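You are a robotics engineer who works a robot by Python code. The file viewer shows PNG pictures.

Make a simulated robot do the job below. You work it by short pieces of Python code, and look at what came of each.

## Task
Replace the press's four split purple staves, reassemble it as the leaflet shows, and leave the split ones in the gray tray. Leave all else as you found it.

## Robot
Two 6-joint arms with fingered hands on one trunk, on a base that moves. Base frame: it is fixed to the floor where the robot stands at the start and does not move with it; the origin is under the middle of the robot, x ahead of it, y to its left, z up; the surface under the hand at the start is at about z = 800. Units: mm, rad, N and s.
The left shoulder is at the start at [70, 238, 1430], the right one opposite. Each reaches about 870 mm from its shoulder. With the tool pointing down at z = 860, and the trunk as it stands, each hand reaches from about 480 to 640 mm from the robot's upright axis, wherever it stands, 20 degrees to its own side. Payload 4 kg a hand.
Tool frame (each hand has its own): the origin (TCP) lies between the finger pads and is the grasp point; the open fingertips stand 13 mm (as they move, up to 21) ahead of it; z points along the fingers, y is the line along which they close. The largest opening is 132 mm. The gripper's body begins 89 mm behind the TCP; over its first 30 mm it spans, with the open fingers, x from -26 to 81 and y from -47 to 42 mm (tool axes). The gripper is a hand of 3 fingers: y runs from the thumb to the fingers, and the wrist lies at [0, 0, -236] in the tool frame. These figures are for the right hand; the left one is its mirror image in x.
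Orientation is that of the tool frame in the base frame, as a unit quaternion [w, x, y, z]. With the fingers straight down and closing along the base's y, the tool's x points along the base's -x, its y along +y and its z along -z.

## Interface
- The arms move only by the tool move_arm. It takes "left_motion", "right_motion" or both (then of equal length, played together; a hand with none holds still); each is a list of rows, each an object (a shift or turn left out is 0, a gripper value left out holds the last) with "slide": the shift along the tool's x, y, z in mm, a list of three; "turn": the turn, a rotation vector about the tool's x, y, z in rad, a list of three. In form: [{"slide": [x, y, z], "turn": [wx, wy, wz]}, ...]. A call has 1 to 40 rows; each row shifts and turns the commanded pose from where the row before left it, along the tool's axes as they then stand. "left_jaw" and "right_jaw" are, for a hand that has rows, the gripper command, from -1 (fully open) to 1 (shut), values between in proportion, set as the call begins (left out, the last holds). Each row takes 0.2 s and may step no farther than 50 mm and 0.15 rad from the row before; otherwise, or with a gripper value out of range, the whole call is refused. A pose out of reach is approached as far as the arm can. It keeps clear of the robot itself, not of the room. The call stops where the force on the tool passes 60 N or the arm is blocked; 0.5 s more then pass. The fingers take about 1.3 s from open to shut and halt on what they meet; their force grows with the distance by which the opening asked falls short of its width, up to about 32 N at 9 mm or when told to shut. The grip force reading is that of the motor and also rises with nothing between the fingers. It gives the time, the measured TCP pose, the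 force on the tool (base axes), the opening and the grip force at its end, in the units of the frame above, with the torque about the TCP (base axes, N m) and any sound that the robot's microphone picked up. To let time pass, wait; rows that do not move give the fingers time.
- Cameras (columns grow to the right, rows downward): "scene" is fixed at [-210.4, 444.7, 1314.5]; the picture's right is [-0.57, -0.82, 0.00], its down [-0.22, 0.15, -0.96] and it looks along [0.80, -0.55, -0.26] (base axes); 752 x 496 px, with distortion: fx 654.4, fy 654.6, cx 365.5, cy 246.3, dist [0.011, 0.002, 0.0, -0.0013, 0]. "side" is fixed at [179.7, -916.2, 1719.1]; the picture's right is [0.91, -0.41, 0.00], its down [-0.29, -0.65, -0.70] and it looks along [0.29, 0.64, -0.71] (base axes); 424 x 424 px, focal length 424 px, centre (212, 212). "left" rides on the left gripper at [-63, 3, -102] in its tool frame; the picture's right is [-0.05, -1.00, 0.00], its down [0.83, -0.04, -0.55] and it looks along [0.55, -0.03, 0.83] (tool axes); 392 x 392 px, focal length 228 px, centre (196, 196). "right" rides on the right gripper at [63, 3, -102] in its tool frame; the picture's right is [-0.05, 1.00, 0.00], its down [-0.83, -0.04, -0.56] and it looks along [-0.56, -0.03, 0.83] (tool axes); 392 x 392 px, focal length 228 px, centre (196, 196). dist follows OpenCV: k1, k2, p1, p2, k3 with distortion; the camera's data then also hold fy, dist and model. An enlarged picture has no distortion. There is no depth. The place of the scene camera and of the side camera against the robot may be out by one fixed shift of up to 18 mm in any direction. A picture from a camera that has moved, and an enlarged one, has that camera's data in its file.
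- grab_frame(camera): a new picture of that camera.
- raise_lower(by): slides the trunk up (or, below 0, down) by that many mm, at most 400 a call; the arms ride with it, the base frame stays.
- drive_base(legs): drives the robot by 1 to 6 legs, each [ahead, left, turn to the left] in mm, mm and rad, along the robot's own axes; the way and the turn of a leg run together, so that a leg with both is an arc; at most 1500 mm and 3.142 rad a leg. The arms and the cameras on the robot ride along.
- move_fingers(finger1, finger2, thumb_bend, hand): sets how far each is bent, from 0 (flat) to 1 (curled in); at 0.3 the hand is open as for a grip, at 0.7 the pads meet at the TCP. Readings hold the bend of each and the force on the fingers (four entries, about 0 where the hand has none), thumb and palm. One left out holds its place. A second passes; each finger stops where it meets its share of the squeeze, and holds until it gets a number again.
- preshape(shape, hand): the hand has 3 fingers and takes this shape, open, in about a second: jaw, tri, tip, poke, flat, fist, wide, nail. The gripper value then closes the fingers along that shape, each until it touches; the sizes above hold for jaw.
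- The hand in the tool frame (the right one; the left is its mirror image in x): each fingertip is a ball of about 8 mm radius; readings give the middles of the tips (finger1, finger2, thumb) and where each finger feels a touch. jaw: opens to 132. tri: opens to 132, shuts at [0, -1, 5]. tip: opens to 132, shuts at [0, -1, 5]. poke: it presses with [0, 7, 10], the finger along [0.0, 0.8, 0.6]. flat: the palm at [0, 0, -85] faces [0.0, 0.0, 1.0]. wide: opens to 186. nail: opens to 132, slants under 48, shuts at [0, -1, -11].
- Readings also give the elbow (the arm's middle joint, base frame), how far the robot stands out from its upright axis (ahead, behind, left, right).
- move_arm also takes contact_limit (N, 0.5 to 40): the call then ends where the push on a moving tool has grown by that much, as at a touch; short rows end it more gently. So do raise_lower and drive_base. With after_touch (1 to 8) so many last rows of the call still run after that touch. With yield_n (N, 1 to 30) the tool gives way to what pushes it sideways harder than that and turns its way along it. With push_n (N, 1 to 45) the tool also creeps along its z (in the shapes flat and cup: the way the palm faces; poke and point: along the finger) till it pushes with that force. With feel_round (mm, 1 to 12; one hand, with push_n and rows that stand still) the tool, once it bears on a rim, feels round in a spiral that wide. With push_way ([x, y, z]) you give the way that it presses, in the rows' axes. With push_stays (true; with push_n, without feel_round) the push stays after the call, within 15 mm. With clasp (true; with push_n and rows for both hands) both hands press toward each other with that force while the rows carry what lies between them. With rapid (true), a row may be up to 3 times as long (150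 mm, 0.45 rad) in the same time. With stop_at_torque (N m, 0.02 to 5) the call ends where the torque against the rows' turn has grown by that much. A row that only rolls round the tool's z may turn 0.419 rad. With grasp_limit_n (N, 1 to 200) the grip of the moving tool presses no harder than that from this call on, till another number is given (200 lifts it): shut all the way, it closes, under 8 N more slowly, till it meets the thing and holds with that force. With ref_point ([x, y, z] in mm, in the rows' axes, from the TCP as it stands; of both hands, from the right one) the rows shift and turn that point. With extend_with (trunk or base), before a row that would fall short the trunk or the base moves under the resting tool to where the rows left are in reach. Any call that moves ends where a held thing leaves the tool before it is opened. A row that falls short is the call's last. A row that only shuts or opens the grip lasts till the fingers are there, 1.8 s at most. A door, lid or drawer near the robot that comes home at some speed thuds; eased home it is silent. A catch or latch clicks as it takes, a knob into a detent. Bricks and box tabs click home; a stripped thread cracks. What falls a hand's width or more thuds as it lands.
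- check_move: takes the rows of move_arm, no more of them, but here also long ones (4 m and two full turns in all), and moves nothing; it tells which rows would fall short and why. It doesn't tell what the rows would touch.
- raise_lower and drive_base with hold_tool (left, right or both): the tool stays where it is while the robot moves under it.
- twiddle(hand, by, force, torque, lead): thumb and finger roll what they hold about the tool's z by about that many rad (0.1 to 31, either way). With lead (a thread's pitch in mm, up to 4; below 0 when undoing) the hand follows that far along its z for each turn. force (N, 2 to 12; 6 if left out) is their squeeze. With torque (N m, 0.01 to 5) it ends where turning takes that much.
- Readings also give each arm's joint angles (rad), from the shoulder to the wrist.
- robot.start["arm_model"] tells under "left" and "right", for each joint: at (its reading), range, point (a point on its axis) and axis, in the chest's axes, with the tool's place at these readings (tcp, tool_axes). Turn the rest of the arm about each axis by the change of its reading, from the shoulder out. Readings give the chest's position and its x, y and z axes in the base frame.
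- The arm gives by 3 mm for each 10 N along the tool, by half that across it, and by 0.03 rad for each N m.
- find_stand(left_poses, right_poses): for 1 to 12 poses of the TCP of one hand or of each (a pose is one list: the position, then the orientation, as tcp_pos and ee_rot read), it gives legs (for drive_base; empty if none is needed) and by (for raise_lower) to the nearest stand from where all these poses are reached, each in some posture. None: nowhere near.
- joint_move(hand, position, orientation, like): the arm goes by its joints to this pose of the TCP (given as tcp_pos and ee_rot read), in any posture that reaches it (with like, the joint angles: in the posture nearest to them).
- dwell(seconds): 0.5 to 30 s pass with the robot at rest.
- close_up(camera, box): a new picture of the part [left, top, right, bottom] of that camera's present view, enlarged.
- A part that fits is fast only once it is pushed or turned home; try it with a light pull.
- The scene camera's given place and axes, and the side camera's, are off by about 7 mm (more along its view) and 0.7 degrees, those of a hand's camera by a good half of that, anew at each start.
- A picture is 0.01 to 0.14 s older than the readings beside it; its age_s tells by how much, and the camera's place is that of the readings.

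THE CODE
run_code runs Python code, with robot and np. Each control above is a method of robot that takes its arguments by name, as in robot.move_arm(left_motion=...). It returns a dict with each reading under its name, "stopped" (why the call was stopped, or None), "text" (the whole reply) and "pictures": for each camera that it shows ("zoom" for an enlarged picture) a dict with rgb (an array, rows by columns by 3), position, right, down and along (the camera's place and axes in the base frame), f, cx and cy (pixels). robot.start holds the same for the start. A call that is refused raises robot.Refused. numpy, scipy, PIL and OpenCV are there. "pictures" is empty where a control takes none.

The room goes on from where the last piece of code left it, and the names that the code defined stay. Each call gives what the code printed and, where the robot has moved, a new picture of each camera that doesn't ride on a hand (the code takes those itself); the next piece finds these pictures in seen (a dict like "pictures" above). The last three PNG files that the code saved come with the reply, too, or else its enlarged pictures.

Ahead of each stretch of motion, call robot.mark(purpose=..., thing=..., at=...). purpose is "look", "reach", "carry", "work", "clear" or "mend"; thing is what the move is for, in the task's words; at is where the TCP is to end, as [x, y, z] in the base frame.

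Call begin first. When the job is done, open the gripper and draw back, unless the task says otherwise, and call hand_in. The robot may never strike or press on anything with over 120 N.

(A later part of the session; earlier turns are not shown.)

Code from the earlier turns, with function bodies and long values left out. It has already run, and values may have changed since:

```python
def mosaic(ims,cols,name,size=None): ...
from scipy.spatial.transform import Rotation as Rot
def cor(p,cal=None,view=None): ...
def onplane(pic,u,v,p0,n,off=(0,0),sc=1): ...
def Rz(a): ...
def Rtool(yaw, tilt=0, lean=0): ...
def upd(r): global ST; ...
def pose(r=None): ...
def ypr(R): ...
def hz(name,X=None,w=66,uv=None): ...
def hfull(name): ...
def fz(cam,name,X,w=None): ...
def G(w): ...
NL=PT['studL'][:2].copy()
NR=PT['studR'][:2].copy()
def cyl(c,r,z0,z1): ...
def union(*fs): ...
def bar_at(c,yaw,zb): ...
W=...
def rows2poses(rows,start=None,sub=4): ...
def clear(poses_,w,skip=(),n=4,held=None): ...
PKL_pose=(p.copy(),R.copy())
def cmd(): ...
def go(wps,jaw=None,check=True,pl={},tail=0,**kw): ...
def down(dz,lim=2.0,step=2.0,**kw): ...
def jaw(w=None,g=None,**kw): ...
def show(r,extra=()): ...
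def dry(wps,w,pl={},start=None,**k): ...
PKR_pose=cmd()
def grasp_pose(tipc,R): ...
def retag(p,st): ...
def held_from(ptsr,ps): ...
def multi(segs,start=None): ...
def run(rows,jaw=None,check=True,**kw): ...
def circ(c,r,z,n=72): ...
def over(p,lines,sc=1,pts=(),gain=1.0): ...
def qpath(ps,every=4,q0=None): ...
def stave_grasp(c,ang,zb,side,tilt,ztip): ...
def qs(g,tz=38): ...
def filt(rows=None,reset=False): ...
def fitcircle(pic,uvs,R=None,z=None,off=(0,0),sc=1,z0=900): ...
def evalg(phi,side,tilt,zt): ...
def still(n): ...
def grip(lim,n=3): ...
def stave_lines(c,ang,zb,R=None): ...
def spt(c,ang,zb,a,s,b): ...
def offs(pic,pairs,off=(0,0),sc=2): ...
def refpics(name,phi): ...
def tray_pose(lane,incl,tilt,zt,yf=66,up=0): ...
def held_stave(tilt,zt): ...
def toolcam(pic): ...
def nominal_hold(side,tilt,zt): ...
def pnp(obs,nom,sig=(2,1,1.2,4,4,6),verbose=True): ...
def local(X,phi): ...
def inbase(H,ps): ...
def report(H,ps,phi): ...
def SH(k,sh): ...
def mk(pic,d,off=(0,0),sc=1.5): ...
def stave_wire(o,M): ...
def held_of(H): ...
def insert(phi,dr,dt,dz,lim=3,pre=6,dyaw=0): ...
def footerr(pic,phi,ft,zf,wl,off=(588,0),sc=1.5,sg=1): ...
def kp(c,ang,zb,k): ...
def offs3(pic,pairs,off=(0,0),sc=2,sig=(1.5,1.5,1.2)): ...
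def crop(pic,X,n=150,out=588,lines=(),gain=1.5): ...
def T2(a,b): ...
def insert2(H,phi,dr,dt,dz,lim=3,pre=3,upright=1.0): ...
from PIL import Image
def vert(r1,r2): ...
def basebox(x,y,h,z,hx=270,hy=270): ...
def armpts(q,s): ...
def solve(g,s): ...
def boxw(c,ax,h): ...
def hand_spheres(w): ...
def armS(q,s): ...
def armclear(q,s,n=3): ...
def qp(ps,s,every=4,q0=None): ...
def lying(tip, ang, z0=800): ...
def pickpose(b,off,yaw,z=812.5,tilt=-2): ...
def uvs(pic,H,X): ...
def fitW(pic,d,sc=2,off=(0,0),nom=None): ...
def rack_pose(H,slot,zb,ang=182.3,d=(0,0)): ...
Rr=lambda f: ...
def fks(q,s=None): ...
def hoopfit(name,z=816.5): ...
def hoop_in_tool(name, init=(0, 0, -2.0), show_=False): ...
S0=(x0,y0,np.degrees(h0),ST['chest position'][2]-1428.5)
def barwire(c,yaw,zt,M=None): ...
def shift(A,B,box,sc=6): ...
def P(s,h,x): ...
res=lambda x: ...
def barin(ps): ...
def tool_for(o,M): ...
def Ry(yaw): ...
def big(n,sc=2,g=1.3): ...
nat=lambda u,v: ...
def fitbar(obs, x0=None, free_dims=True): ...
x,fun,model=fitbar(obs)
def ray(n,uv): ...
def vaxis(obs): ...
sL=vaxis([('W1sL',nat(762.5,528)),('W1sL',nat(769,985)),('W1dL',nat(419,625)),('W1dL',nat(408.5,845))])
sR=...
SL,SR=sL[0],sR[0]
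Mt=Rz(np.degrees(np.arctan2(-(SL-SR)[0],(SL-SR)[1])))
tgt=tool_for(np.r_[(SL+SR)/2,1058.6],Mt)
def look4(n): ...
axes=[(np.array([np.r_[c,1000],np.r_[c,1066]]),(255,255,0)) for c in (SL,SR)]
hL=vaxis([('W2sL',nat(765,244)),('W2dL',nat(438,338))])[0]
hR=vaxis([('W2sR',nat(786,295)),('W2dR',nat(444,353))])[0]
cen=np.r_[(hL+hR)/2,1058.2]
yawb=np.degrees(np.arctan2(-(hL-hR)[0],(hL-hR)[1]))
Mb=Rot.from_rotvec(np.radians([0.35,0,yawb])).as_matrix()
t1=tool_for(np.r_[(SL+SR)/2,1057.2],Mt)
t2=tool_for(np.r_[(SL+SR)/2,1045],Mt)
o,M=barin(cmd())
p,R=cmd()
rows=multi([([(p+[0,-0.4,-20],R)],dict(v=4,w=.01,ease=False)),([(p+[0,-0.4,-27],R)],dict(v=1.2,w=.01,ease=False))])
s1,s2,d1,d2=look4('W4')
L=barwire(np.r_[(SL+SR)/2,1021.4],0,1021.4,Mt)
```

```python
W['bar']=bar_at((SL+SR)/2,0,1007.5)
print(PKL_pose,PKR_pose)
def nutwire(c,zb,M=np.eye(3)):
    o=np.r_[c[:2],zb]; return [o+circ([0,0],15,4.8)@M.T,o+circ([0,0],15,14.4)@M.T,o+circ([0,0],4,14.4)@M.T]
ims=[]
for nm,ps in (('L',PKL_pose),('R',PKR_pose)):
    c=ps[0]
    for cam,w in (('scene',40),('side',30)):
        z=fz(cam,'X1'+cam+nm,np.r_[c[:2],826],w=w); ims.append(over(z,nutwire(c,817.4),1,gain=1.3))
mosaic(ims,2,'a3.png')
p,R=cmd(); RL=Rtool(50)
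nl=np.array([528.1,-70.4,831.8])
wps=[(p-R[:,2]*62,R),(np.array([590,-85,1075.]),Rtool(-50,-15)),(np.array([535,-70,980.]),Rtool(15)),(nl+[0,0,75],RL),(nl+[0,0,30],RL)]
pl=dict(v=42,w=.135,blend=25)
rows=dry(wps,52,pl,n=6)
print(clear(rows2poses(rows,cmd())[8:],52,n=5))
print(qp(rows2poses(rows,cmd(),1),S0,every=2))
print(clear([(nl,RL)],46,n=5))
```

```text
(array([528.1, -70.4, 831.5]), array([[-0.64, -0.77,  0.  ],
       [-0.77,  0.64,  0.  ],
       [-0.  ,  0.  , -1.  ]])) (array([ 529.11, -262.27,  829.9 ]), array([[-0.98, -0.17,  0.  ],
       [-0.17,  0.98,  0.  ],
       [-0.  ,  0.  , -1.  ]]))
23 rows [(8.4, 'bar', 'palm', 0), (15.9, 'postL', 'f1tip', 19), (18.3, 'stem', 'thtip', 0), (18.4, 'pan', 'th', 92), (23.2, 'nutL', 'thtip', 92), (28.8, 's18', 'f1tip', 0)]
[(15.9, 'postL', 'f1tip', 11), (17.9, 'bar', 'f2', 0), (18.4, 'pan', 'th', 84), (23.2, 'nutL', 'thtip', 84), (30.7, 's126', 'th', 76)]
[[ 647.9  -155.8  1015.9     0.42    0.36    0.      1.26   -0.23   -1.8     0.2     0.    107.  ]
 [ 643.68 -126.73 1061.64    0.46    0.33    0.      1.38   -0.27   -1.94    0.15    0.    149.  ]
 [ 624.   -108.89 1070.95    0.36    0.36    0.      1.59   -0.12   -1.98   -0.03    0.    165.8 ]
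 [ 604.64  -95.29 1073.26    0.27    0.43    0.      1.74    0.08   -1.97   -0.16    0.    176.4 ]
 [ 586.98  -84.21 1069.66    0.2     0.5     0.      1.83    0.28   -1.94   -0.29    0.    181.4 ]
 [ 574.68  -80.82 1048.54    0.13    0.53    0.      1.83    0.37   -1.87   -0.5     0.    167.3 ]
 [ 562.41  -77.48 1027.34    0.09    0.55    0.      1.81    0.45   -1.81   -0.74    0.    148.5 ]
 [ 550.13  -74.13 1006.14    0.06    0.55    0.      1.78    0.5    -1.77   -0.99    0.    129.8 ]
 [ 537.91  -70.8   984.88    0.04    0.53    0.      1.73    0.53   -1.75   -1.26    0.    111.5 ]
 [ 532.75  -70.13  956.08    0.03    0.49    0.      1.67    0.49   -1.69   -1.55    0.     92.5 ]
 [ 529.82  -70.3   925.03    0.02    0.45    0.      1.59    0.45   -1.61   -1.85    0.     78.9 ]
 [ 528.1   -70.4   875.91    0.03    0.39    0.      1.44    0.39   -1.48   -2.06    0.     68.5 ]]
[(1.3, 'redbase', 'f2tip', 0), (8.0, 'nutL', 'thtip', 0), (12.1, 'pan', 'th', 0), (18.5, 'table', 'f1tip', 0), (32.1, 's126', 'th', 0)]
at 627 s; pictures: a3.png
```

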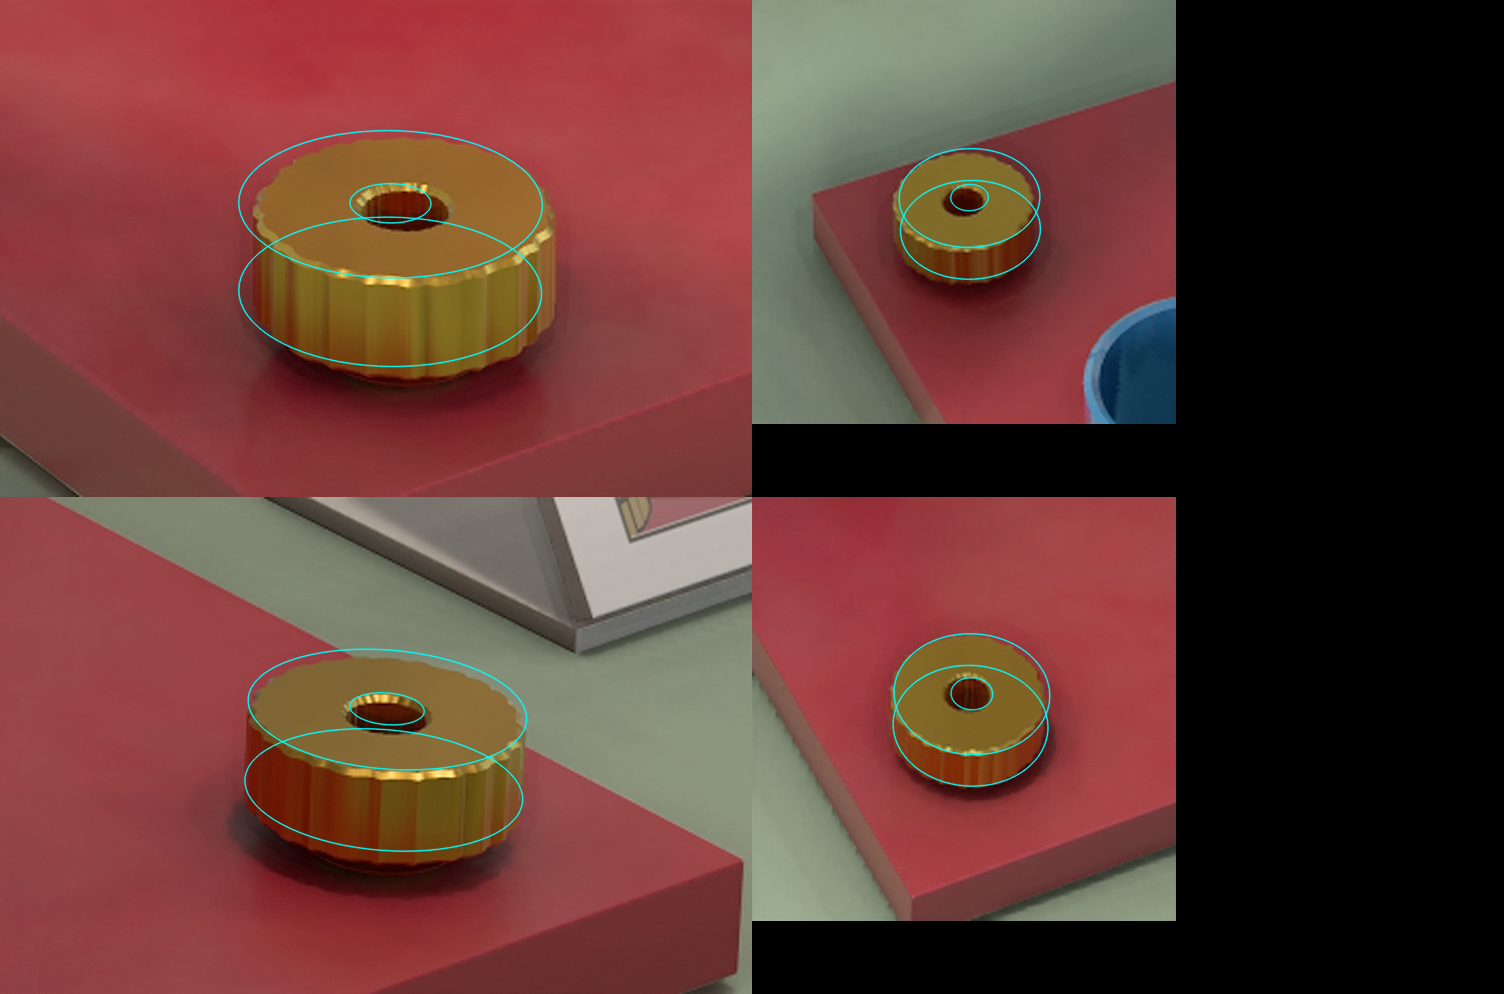

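```python
def tri(obs):
    A=np.zeros((3,3)); b=np.zeros(3)
    for n,uv in obs:
        o_,d=ray(n,uv); Pm=np.eye(3)-np.outer(d,d); A+=Pm; b+=Pm@o_
    return np.linalg.solve(A,b)
cL=tri([('X1sceneL',(404,207)),('X1sideL',(212,201))]); cR=tri([('X1sceneR',(387,216)),('X1sideR',(217,197))]); print(cL,cR)
print(robot.start['arm_model']['right']['joints'][5] if 'joints' in robot.start['arm_model']['right'] else robot.start['arm_model']['right'])
p,R=cmd(); RL=Rtool(50)
nl=np.r_[cL[:2],831.8]-RL[:,1]*0.9
wps=[(p-R[:,2]*55,R),(np.array([585,-100,1060.]),Rtool(-55,-15)),(np.array([532,-70,975.]),Rtool(15)),(nl+[0,0,75],RL),(nl+[0,0,30],RL)]
pl=dict(v=42,w=.135,blend=25)
rows=multi([(None,2),(wps,pl)])
print(len(rows),clear(rows2poses(rows,cmd())[12:],50,n=5))
Q=qp(rows2poses(rows,cmd(),1),S0,every=1); print(Q[:,3:10].min(0),Q[:,3:10].max(0),Q[:,-1].min())
robot.mark(purpose='clear',thing='crossbar',at=list(map(float,wps[0][0])))
r=run(still(2),jaw=G(50))
robot.mark(purpose='reach',thing='left nut',at=list(map(float,nl)))
r=go(wps,pl=pl,tail=1)
a=hfull('X2'); z=hz('X2z',np.r_[cL[:2],828],w=110)
mosaic([over(a,nutwire(cL,817.0),2),over(z,nutwire(cL,817.0),2,gain=1.3)],2,'a3.png')
```

```text
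[526.65 -71.05 831.79] [ 528.74 -262.01  831.45]
{'at': [0.00052, 0.23527, 0.0, 2.0176, 0.25988, -2.00311, -1.45962], 'range': [[-1.15192, 2.96706], [-0.40143, 2.56563], [0.0, 0.0], [0.03491, 2.51327], [-2.86234, 2.86234], [-2.00713, 2.00713], [-3.00197, 3.00197]], 'point': [[66.0, -167.5, 0.7], [66.0, -237.3, 0.7], [66.3, -259.8, -92.8], [97.0, -312.1, -310.9], [200.9, -308.3, -294.4], [394.1, -286.6, -203.6], [394.3, -286.6, -258.6]], 'axis': [[0.0, -1.0, 0.0002], [-1.0, 0.0, -0.0033], [0.0, 0.0, 0.0], [-0.0008, -0.9724, 0.2334], [0.9004, 0.1008, 0.4231], [0.111, -0.9938, 0.0007], [0.0046, -0.0002, -1.0]], 'slides': [False, False, False, False, False, False, False], 'tcp': [395.1, -286.7, -440.0], 'tool_axes': [[-1.0, -0.0001, -0.0046], [-0.0001, 1.0, -0.0002], [0.0046, -0.0002, -1.0]]}
25 [(8.0, 'bar', 'f1tip', 0), (13.4, 'postL', 'f1tip', 15), (18.5, 'pan', 'th', 88), (22.8, 'nutL', 'thtip', 88), (31.0, 'stem', 'thtip', 0)]
[ 0.02  0.33  0.    1.26 -0.25 -1.96 -2.07] [ 0.44  0.56  0.    1.82  0.52 -1.44  0.2 ] 68.2
t 629.1 stop: None | pos [ 648.1 -156.  1015.5] ypr [-89.41 -31.96  -2.95] F [0.3, 0.7, 0.2] T [0.0, 0.01, 0.0] w 49.1 gf 0.1
   q [0.403, 0.361, 0.0, 1.306, -0.227, -1.82, 0.201] chest z 1462.5 tips [[11.9, 32.9, 4.6], [-11.4, 33.1, 5.6], [0.7, -34.1, 4.3]] ff [0.1, 0.1, 0.1, 0.0, 0.0, 0.1]
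    right_mean force : [-0.12, 0.26, -0.63]
   rows 2 err [ 0.2 -0.2 -0.4]
t 634.1 stop: None | pos [527.8 -71.5 861.9] ypr [49.8   0.01 -0.26] F [0.1, 0.3, 0.0] T [-0.01, 0.01, -0.01] w 49.6 gf 0.0
   q [0.03, 0.37, 0.0, 1.414, 0.377, -1.452, -2.065] chest z 1462.5 tips [[11.9, 32.9, 4.6], [-11.4, 33.1, 5.6], [0.7, -34.1, 4.3]] ff [0.1, 0.0, 0.0, 0.1, 0.0, 0.0]
   rows 24 err [0.46 0.13 0.1 ]
at 634 s; pictures: scene, side, a3.png
```

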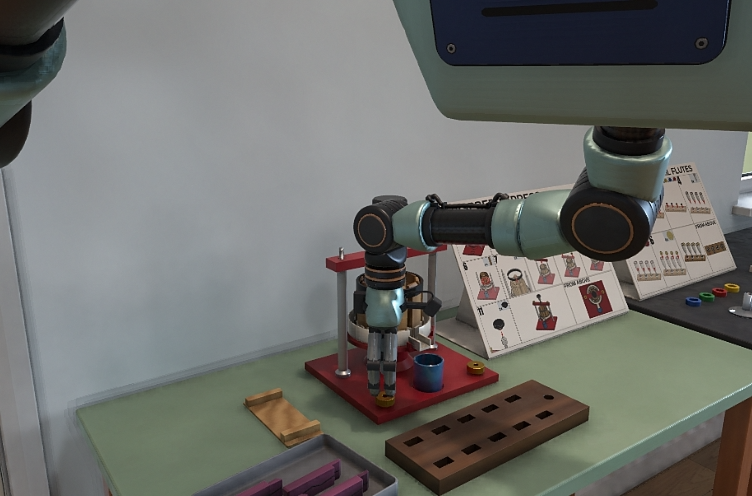

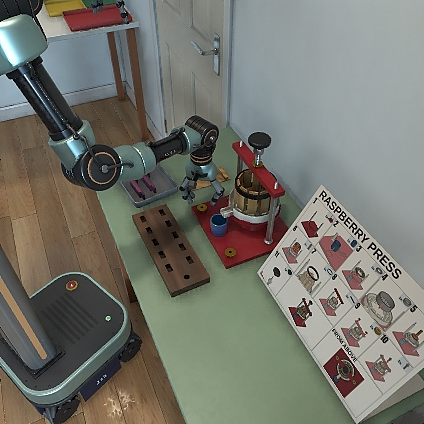

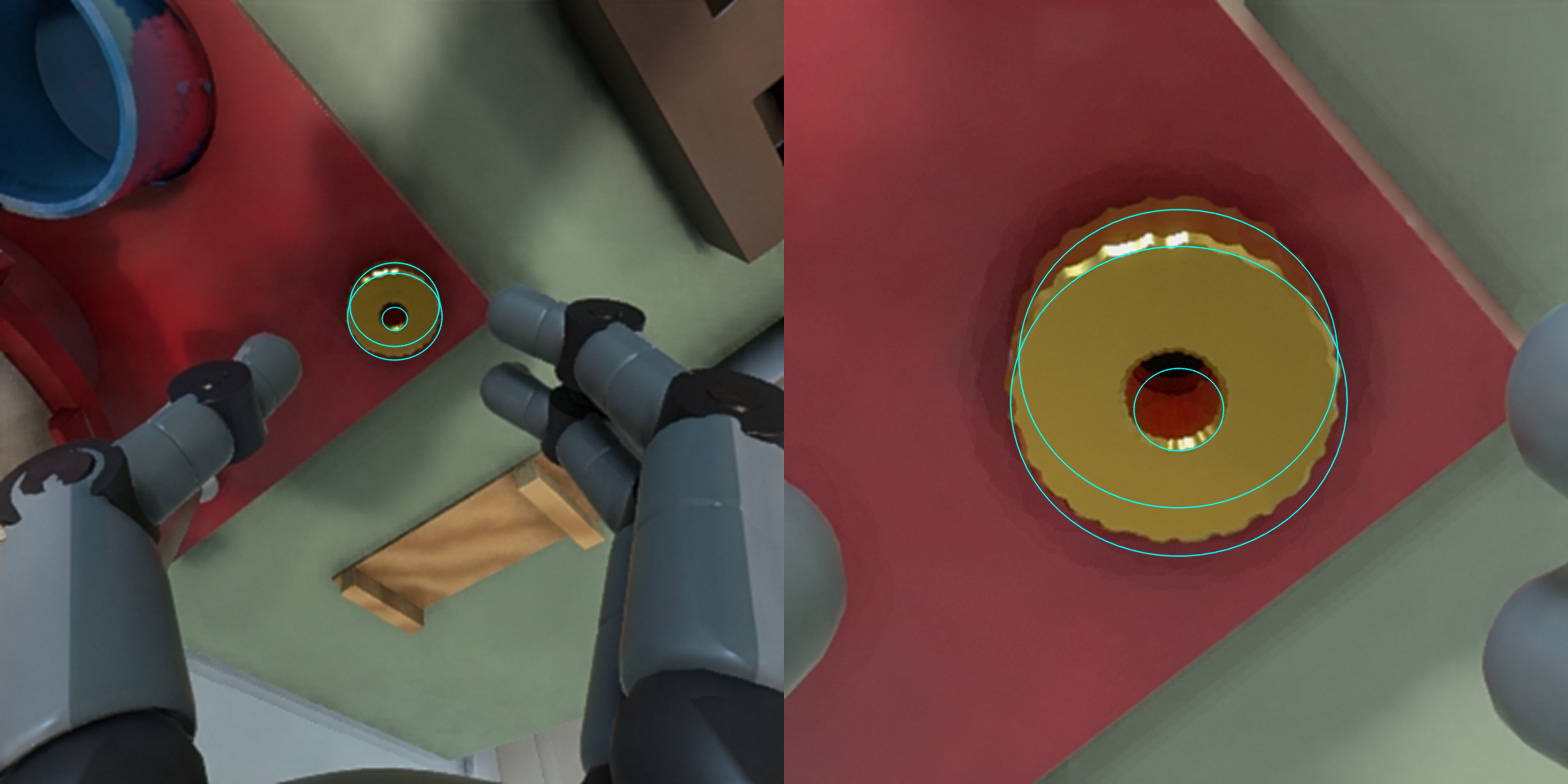

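```python
c2=onplane(cor('X2z'),*nat(1175-784,400),831.4) if False else None
o_,d=ray('X2z',nat(1175-784,400)); c2=o_+d*(831.4-o_[2])/d[2]; print(c2,cL)
nl=np.r_[(0.75*c2+0.25*cL)[:2],832.2]-RL[:,1]*0.9
robot.mark(purpose='reach',thing='left nut',at=list(map(float,nl)))
r=go([(nl+[0,0,16],RL),(nl,RL)],pl=dict(v=10,w=.05,blend=8),jaw=G(42),tail=1)
if abs(r['right_ft_force'][2])<3:
    r=grip(12,4); print(r.get('right_touch'))
a=hfull('X3'); z=hz('X3z',np.r_[c2[:2],828],w=110)
mosaic([over(a,nutwire(c2,817.0),2),over(z,nutwire(c2,817.0),2,gain=1.3)],2,'a3.png')
```

```text
[526.23 -71.94 831.4 ] [526.65 -71.05 831.79]
t 635.7 stop: None | pos [528.2 -72.8 833.3] ypr [49.8  -0.16  0.2 ] F [-0.2, 0.3, -1.4] T [0.02, -0.01, 0.0] w 41.3 gf 0.1
   q [0.049, 0.339, 0.0, 1.304, 0.342, -1.361, -2.094] chest z 1461.9 tips [[12.0, 28.2, 4.6], [-12.0, 29.3, 6.2], [0.0, -30.0, 4.0]] ff [0.0, 0.0, 0.0, 0.0, 0.1, 0.0]
   rows 6 err [ 1.18 -0.5   1.1 ]
t 637.3 stop: None | pos [528.3 -72.9 833.1] ypr [49.8  -0.16  0.2 ] F [-0.5, 0.5, -0.2] T [-0.02, -0.04, 0.03] w 22.4 gf 8.4
   q [0.049, 0.339, 0.0, 1.304, 0.342, -1.361, -2.094] chest z 1461.9 tips [[11.6, 18.0, 5.3], [-11.4, 17.0, 5.0], [-0.6, -20.3, 4.2]] ff [3.4, 3.7, 0.0, 0.0, 7.0, 0.0]
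    right_mean force : [0.09, -0.06, 0.15]
    right_touch : [[9.0, 12.1, 4.5], [-8.0, 12.4, 4.4], [0.0, -13.6, 4.0]]
[[9.0, 12.1, 4.5], [-8.0, 12.4, 4.4], [0.0, -13.6, 4.0]]
at 637 s; pictures: scene, side, a3.png
```

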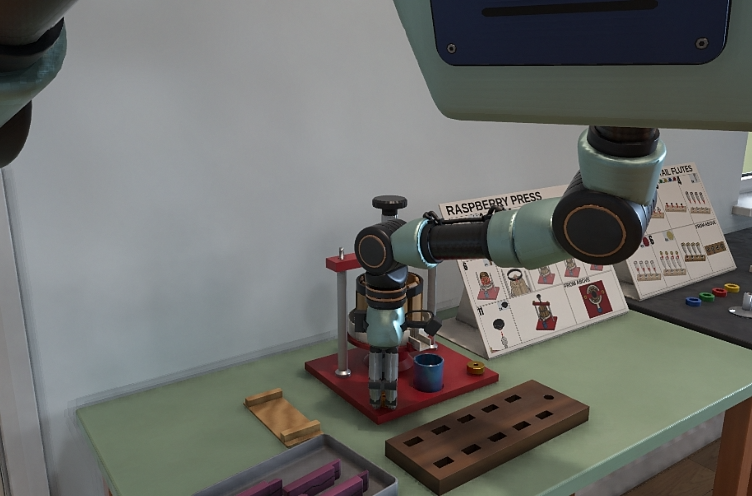

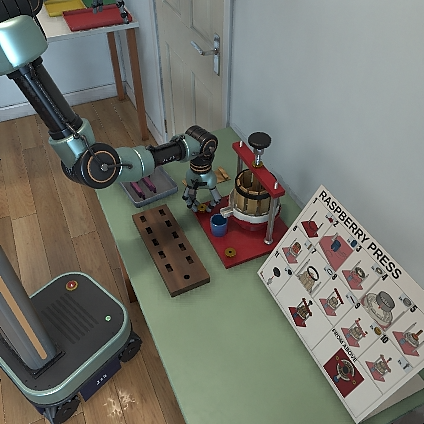

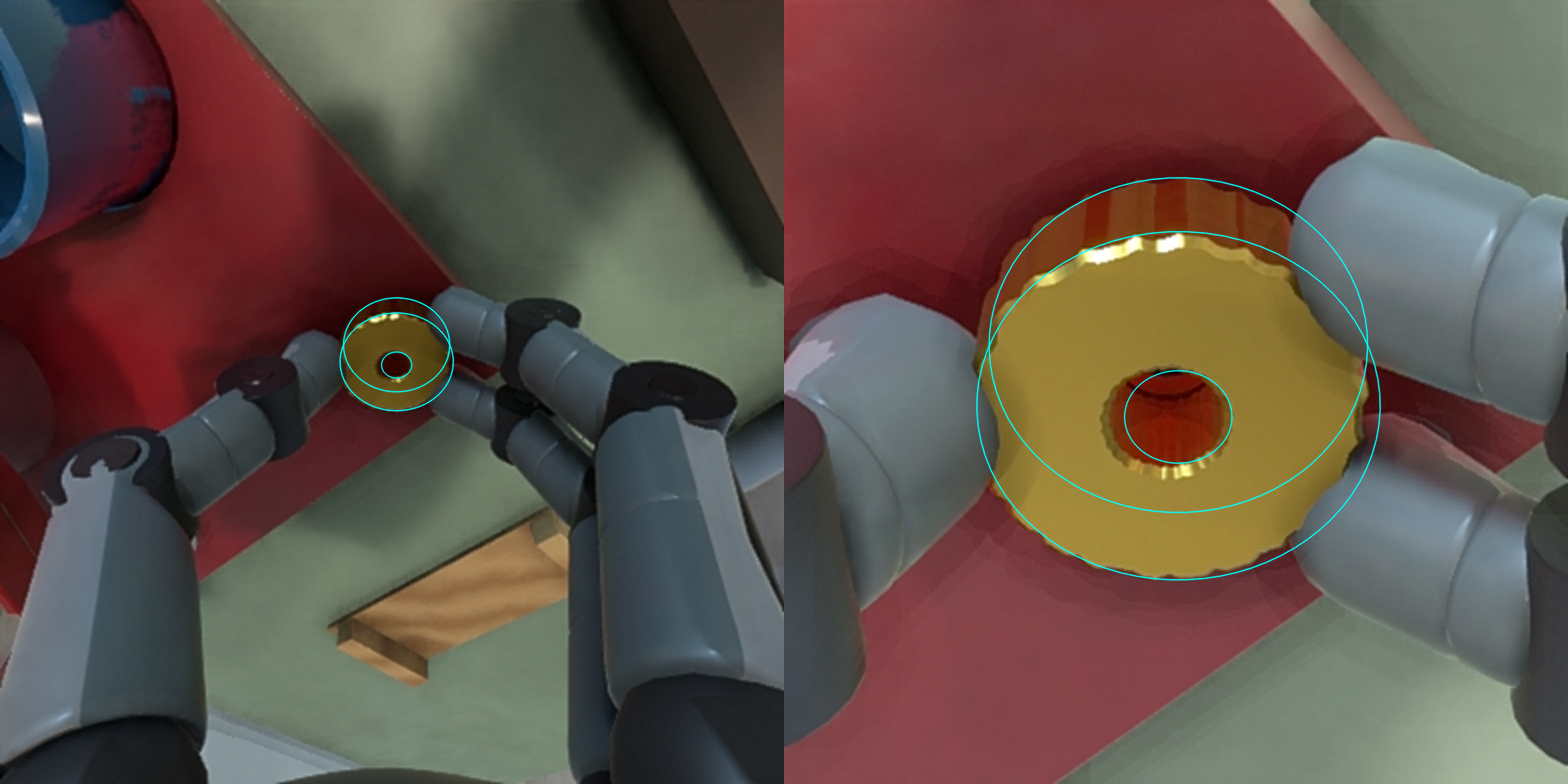

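```python
W.pop('nutL',None)
NIT=np.array([0,0.7,15.3])   # nut bottom centre in the tool frame
HN=np.array([[10*np.cos(a_),10*np.sin(a_)+.7,5.5,6] for a_ in np.radians(range(0,360,45))]+[[0,.7,8,8]])
hov=np.r_[SL,1043.8]-RL@NIT
p,R=cmd()
wps=[(np.r_[p[:2],985],RL),(np.array([560,-72,1066.]),RL),(hov+[-6,0,9],RL),(hov,RL)]
pl=dict(v=40,w=.12,blend=25)
rows=dry(wps,24,pl,held=HN,skip=('redbase',),n=5)
Q=qp(rows2poses(rows,cmd(),1),S0,every=1); print(Q[:,3:10].min(0),Q[:,3:10].max(0),Q[:,-1].min())
robot.mark(purpose='carry',thing='left nut',at=list(map(float,hov)))
r=go(wps,pl=pl,tail=2)
def nutlook(n,S,zb,h=True):
    s=fz('scene',n+'s',np.r_[S,1042],w=48); d=fz('side',n+'d',np.r_[S,1042],w=36)
    ax=[(np.array([np.r_[S,1015],np.r_[S,1066]]),(255,255,0)),(circ(S,3,1039.8),(255,255,0))]
    L=nutwire(S,zb)+ax; hh=hz(n+'h',np.r_[S,zb+6],w=100)
    Image.fromarray(over(s,L,2,gain=1.3)).save('a1.png'); mosaic([over(d,L,2,gain=1.3),over(hh,L,2,gain=1.3)],2,'a2.png')
nutlook('X4',SL,1043.8)
```

```text
10 rows [(3.6, 'postL', 'held', 40), (16.6, 'table', 'held', 0), (16.9, 'pan', 'th', 0), (22.0, 'bar', 'held', 40), (35.5, 'cup', 'th', 0)]
[ 0.01  0.35  0.    1.27  0.35 -1.93 -2.11] [ 0.47  0.61  0.    1.79  0.63 -1.35 -1.88] 67.9
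t 640.0 stop: None | pos [ 646.7  -72.7 1059.3] ypr [49.8  -0.16  0.2 ] F [0.6, 0.1, -0.9] T [0.0, 0.0, 0.03] w 21.9 gf 12.0
   q [0.443, 0.517, 0.0, 1.429, 0.485, -1.885, -2.08] chest z 1463.1 tips [[12.6, 16.5, 3.9], [-11.4, 17.0, 5.0], [0.0, -19.7, 4.3]] ff [5.1, 5.6, 0.0, 0.0, 10.3, 0.0]
    right_mean force : [0.38, -0.11, -1.03]
    right_touch : [[8.6, 12.2, 4.6], [-9.3, 11.6, 5.2], [0.2, -14.0, 3.5]]
   rows 12 err [-2.16 -0.    0.2 ]
at 640 s; pictures: scene, side, a1.png, a2.png
```

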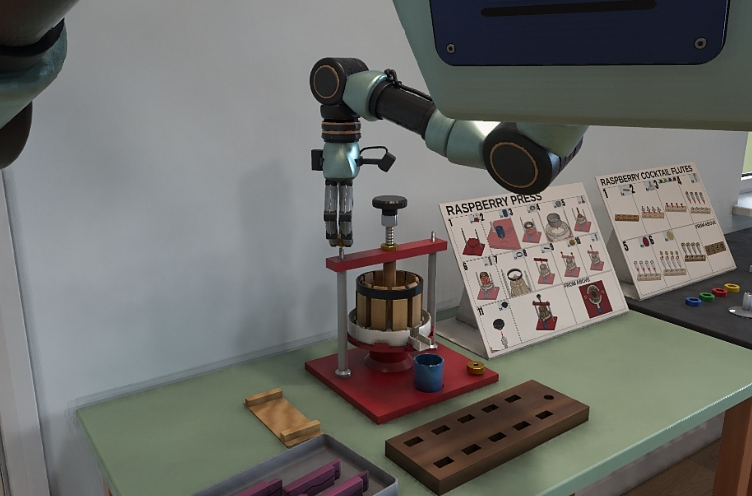

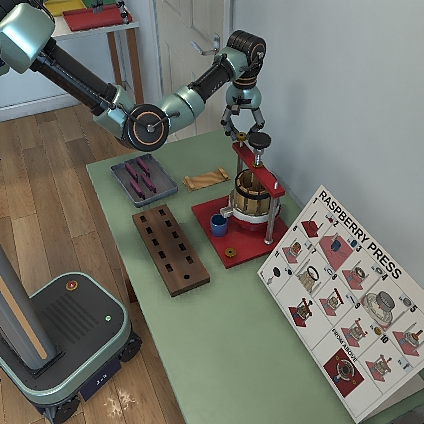

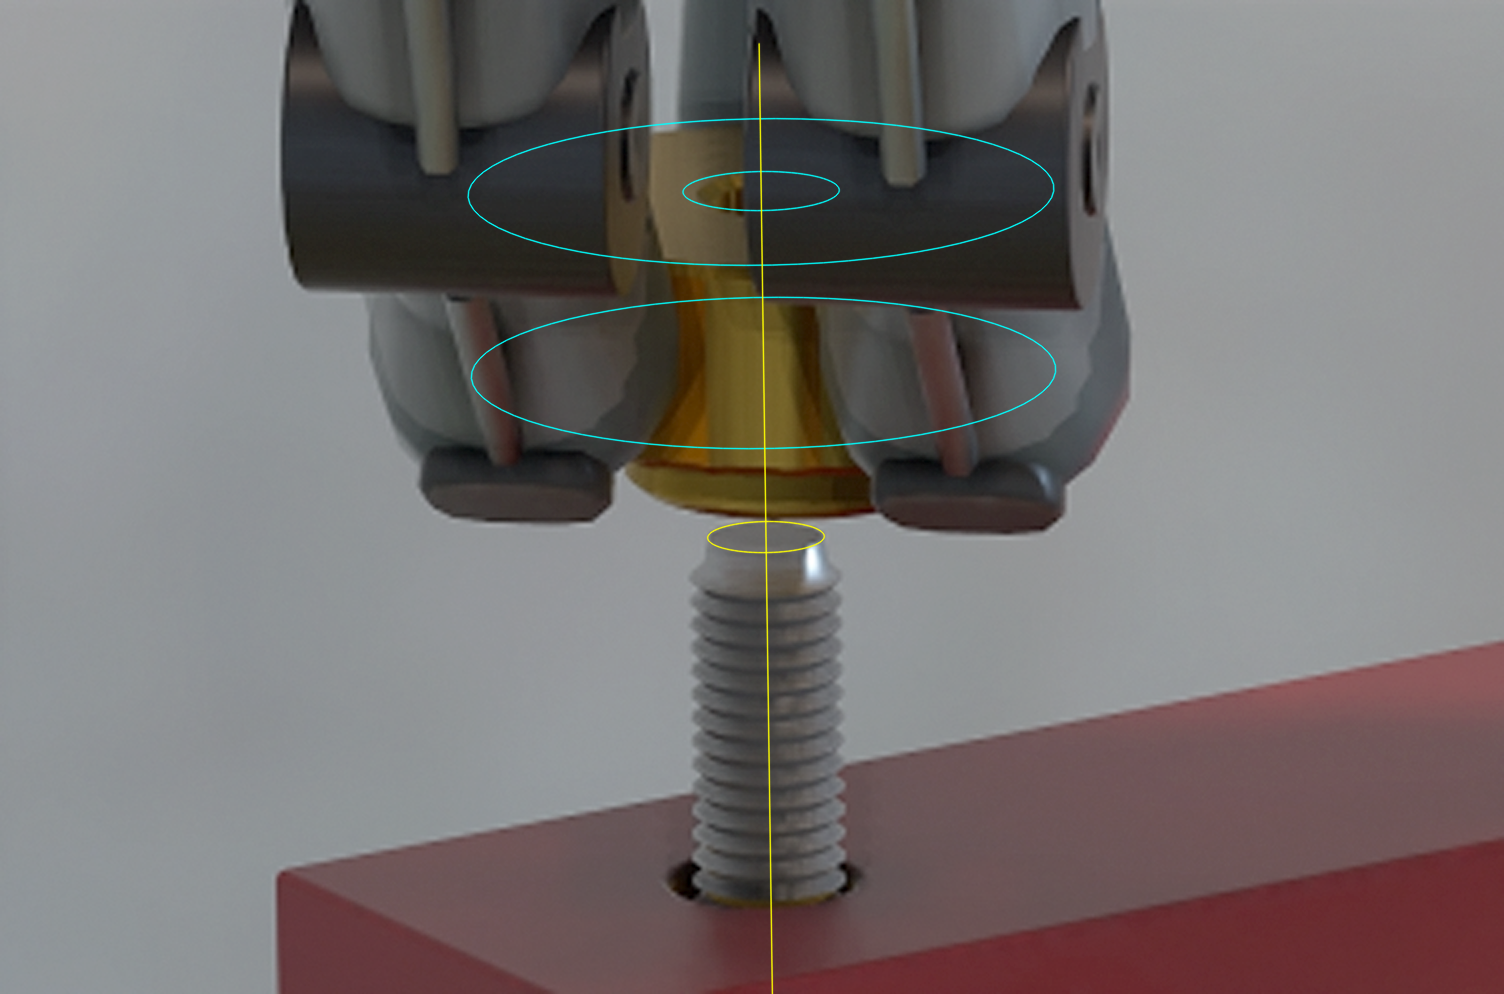

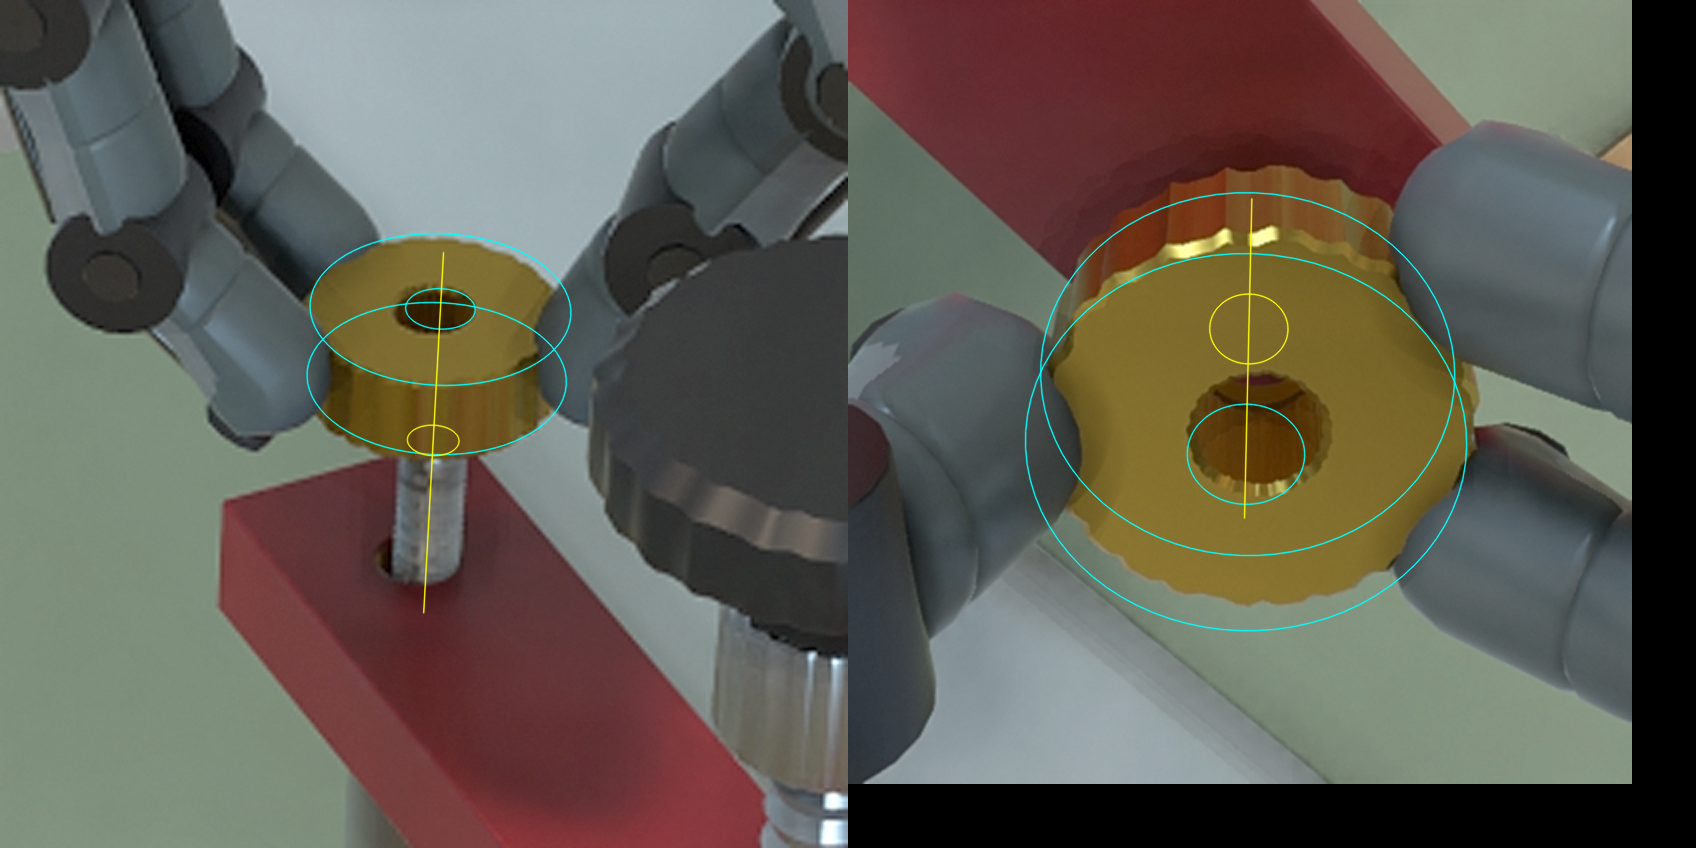

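```python
p,R=cmd(); p1=p+[1.4,0.6,-1.5]
rows=multi([([(p1,R)],dict(v=2.5,w=.01,ease=False)),([(p1+[0,0,-20],R)],dict(v=1.6,w=.01,ease=False))]); print(len(rows))
robot.mark(purpose='carry',thing='left nut',at=list(map(float,p1+[0,0,-12])))
r=run(rows,contact_limit=2.5)
zb=pose()[0][2]-15.3
nutlook('X5',SL,zb)
```

```text
14
t 643.1 stop: stopped in row 13 (right hand): the force on the tool changed by as much as was asked; the commanded pose now lies on the row's line, as far along as the tool got | pos [ 649.8  -72.4 1042.7] ypr [49.8  -0.16  0.2 ] F [-0.4, 0.4, 1.4] T [0.01, 0.01, 0.03] w 21.9 gf 12.0
   q [0.438, 0.499, 0.0, 1.389, 0.466, -1.841, -2.098] chest z 1463.1 tips [[12.6, 16.5, 3.9], [-11.4, 17.0, 5.0], [0.0, -19.7, 4.3]] ff [5.5, 6.5, 0.0, 0.0, 10.5, 0.0]
    right_touch : [[9.0, 12.9, 4.4], [-8.9, 12.3, 4.7], [-0.6, -14.0, 4.0]]
   rows 14 err [ 1.   -0.3   4.96]
at 643 s; pictures: scene, side, a1.png, a2.png
```

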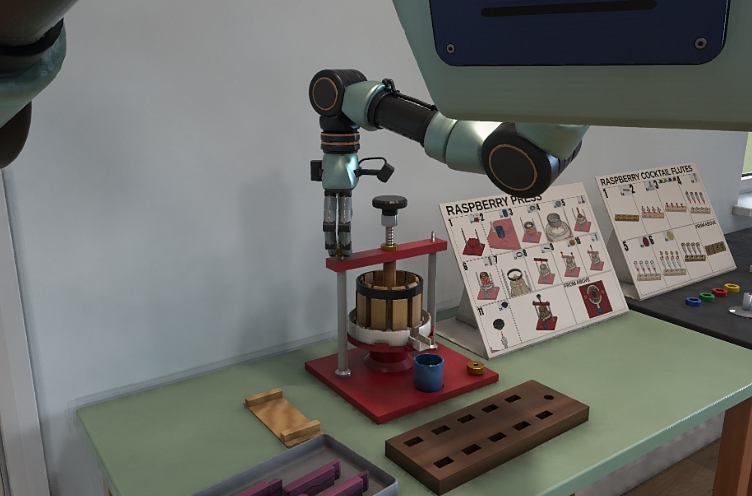

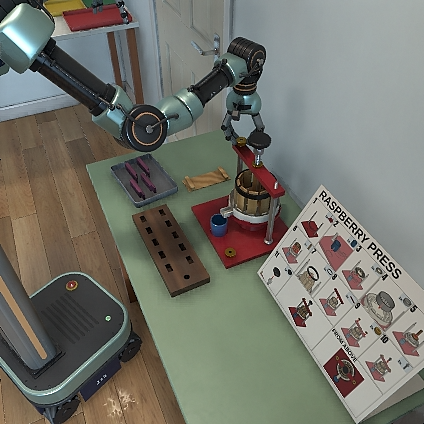

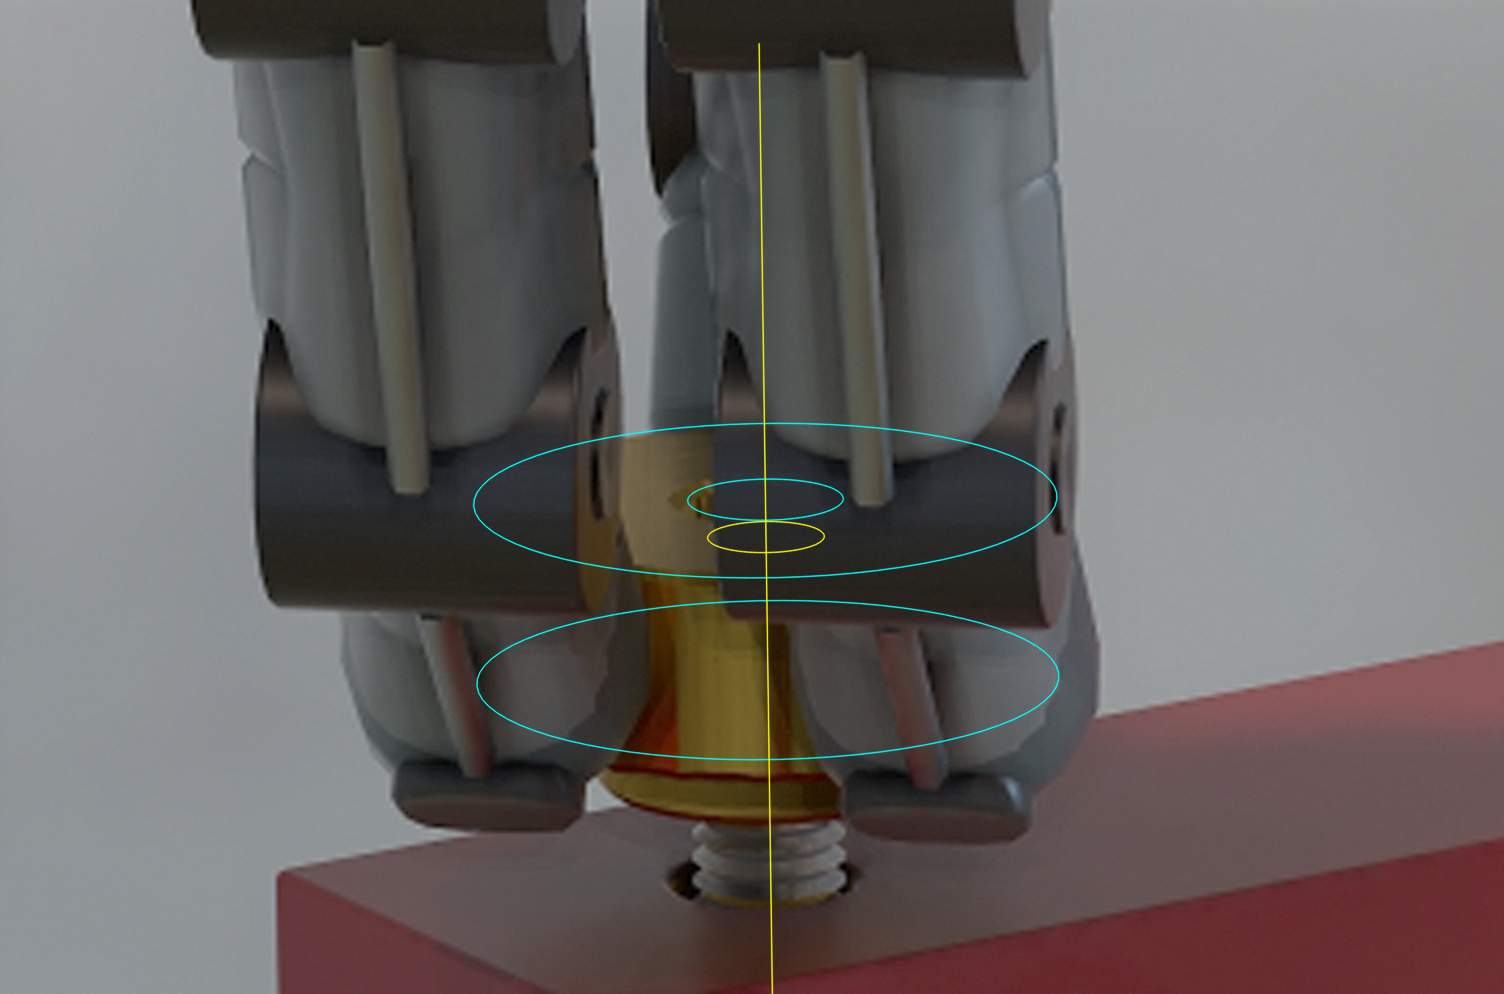

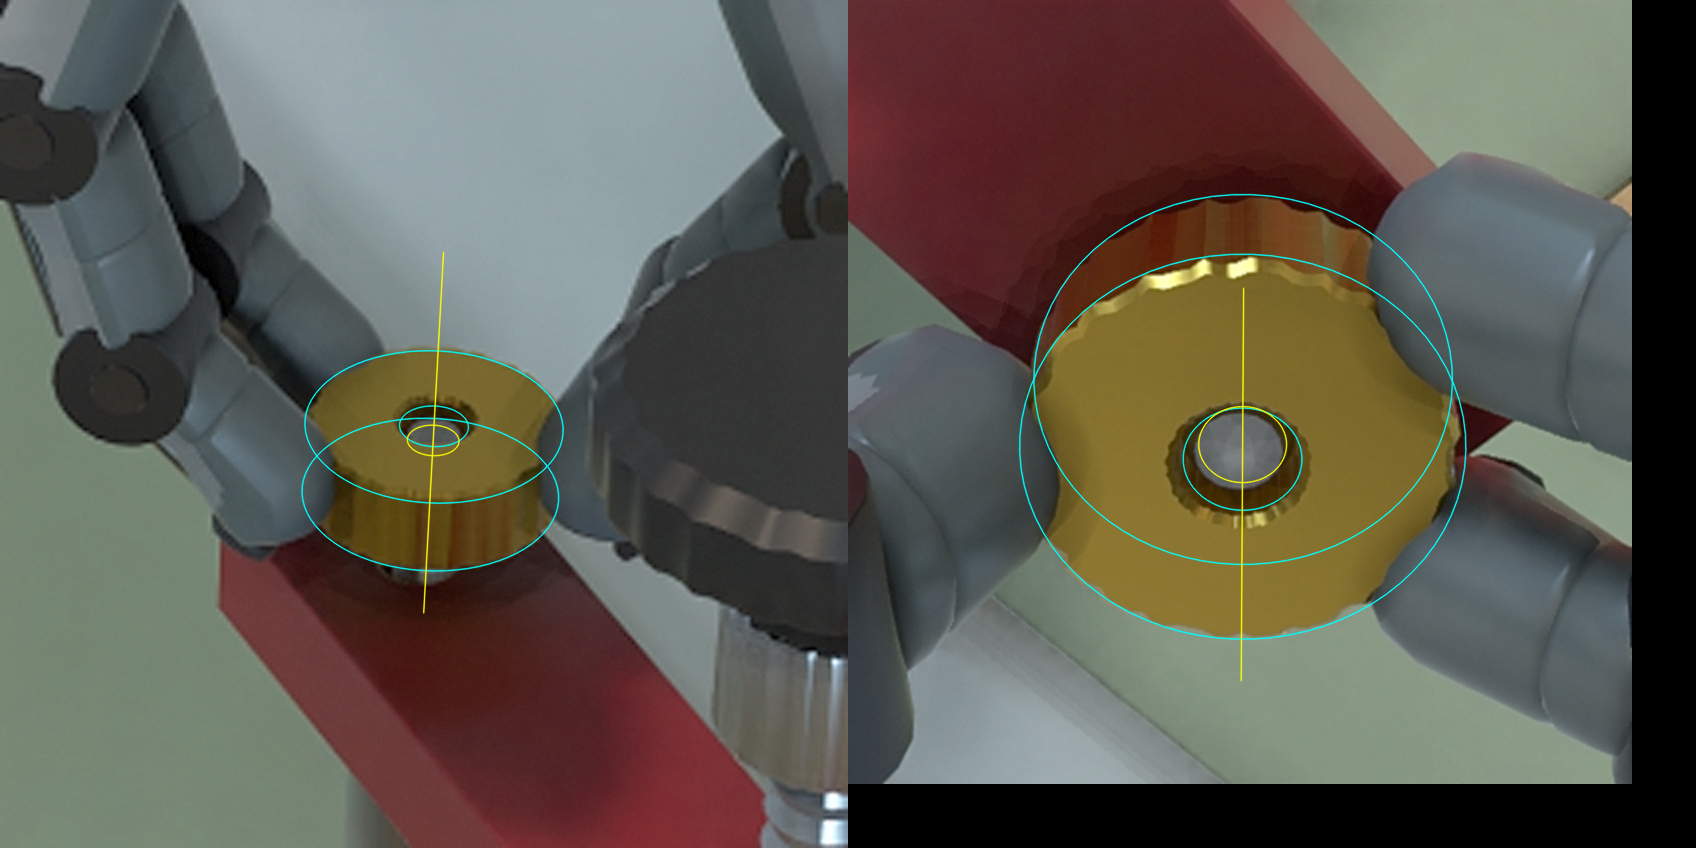

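```python
for yaw in range(60,-300,-20):
    print(yaw,clear([(np.r_[SL,1036.5],Rtool(yaw))],36,skip=('postL',),n=2), end=' | ')
    W['_hw']=union(cyl((SL+SR)/2,14,1021,1096),cyl((SL+SR)/2,29.5,1095,1110))
    print(clear([(np.r_[SL,1036.5],Rtool(yaw))],36,skip=[k for k in W if k!='_hw'],n=1), clear([(np.r_[SR,1036.5],Rtool(yaw))],36,skip=[k for k in W if k not in('_hw','leaflet')],n=2))
print(ST["right joints allow a turn about the tool's z of"])
```

```text
60 [(3.0, 'bar', 'f2tip', 0), (61.1, 's90', 'thtip', 0)] | [(28.0, '_hw', 'cam', 0)] [(30.3, '_hw', 'f2', 0), (36.3, 'leaflet', 'th', 0)]
40 [(2.4, 'bar', 'thtip', 0), (25.0, '_hw', 'th', 0)] | [(25.0, '_hw', 'th', 0)] [(15.3, '_hw', 'f2', 0), (37.7, 'leaflet', 'th', 0)]
20 [(2.4, 'bar', 'thtip', 0), (13.1, '_hw', 'th', 0)] | [(13.1, '_hw', 'th', 0)] [(7.9, '_hw', 'f2', 0), (42.0, 'leaflet', 'thtip', 0)]
0 [(2.4, 'bar', 'thtip', 0), (8.6, '_hw', 'th', 0)] | [(8.6, '_hw', 'th', 0)] [(10.0, '_hw', 'f2', 0), (49.5, 'leaflet', 'thtip', 0)]
-20 [(2.4, 'bar', 'thtip', 0), (13.1, '_hw', 'th', 0)] | [(13.1, '_hw', 'th', 0)] [(7.9, '_hw', 'f1', 0), (57.1, 'leaflet', 'thtip', 0)]
-40 [(2.4, 'bar', 'thtip', 0), (24.9, '_hw', 'th', 0)] | [(24.9, '_hw', 'th', 0)] [(15.3, '_hw', 'f1', 0), (63.7, 'leaflet', 'thtip', 0)]
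-60 [(3.0, 'bar', 'f1tip', 0), (32.8, '_hw', 'palm', 0)] | [(32.8, '_hw', 'palm', 0)] [(25.3, '_hw', 'cam', 0), (66.9, 'leaflet', 'f2tip', 0)]
-80 [(4.9, 'bar', 'f1tip', 0), (41.6, '_hw', 'palm', 0)] | [(41.6, '_hw', 'palm', 0)] [(21.5, '_hw', 'cam', 0), (54.5, 'leaflet', 'f2', 0)]
-100 [(4.9, 'bar', 'f2tip', 0), (41.7, '_hw', 'palm', 0)] | [(41.7, '_hw', 'palm', 0)] [(21.6, '_hw', 'cam', 0), (38.0, 'leaflet', 'f2', 0)]
-120 [(2.4, 'bar', 'f2tip', 0), (30.3, '_hw', 'f2', 0)] | [(30.3, '_hw', 'f2', 0)] [(28.0, '_hw', 'cam', 0), (36.6, 'leaflet', 'f2', 0)]
-140 [(2.4, 'bar', 'f2tip', 0), (15.3, '_hw', 'f2', 0)] | [(15.3, '_hw', 'f2', 0)] [(25.0, '_hw', 'th', 0), (35.3, 'leaflet', 'f1', 0)]
-160 [(2.4, 'bar', 'f2tip', 0), (7.9, '_hw', 'f2', 0)] | [(7.9, '_hw', 'f2', 0)] [(13.1, '_hw', 'th', 0), (35.5, 'leaflet', 'f1', 0)]
-180 [(2.4, 'bar', 'f1tip', 0), (10.0, '_hw', 'f2', 0)] | [(10.0, '_hw', 'f2', 0)] [(8.6, '_hw', 'th', 0), (39.3, 'leaflet', 'f1tip', 0)]
-200 [(2.4, 'bar', 'f1tip', 0), (7.9, '_hw', 'f1', 0)] | [(7.9, '_hw', 'f1', 0)] [(13.1, '_hw', 'th', 0), (47.5, 'leaflet', 'f1tip', 0)]
-220 [(2.4, 'bar', 'f1tip', 0), (15.3, '_hw', 'f1', 0)] | [(15.3, '_hw', 'f1', 0)] [(24.9, '_hw', 'th', 0), (55.9, 'leaflet', 'f1tip', 0)]
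-240 [(2.4, 'bar', 'f1tip', 0), (25.3, '_hw', 'cam', 0)] | [(25.3, '_hw', 'cam', 0)] [(32.8, '_hw', 'palm', 0), (63.6, 'leaflet', 'f1tip', 0)]
-260 [(4.8, 'bar', 'f1tip', 0), (21.5, '_hw', 'cam', 0)] | [(21.5, '_hw', 'cam', 0)] [(41.6, '_hw', 'palm', 0), (66.4, 'leaflet', 'th', 0)]
-280 [(4.8, 'bar', 'f2tip', 0), (21.6, '_hw', 'cam', 0)] | [(21.6, '_hw', 'cam', 0)] [(41.7, '_hw', 'palm', 0), (49.8, 'leaflet', 'th', 0)]
[5.061, -0.873]
at 643 s; pictures: none, as the robot has not moved
```

```python
robot.mark(purpose='work',thing='left nut',at=[float(SL[0]),float(SL[1]),1036.8])
rows=[dict(turn=[0,0,a_]) for a_ in [.15,.28]+[.36]*11+[.26,.15]]
print(sum(r_['turn'][2] for r_ in rows))
try:
    r=upd(robot.move_arm(right_motion=rows,push_n=3,ref_point=[0,0.7,0],stop_at_torque=0.15))
except robot.Refused as e:
    print('refused',e); r=upd(robot.move_arm(right_motion=rows,push_n=3,ref_point=[0,0.7,0]))
show(r); filt(reset=True)
nutlook('X6',SL,pose()[0][2]-15.3)
```

```text
4.8
t 647.0 stop: None | pos [ 648.1  -71.3 1041.7] ypr [134.97  -0.04   0.11] F [-1.1, -0.8, 1.3] T [-0.03, 0.06, 0.01] w 22.3 gf 12.0
   q [0.44, 0.496, 0.0, 1.382, 0.463, -1.84, 2.697] chest z 1463.1 tips [[12.6, 16.5, 3.9], [-11.4, 17.0, 5.0], [-0.5, -19.4, 2.6]] ff [6.3, 6.9, 0.1, 0.0, 11.0, 0.1]
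    right_touch : [[8.6, 13.2, 4.8], [-8.7, 13.3, 4.7], [-0.7, -14.5, 2.8]]
at 647 s; pictures: scene, side, a1.png, a2.png
```

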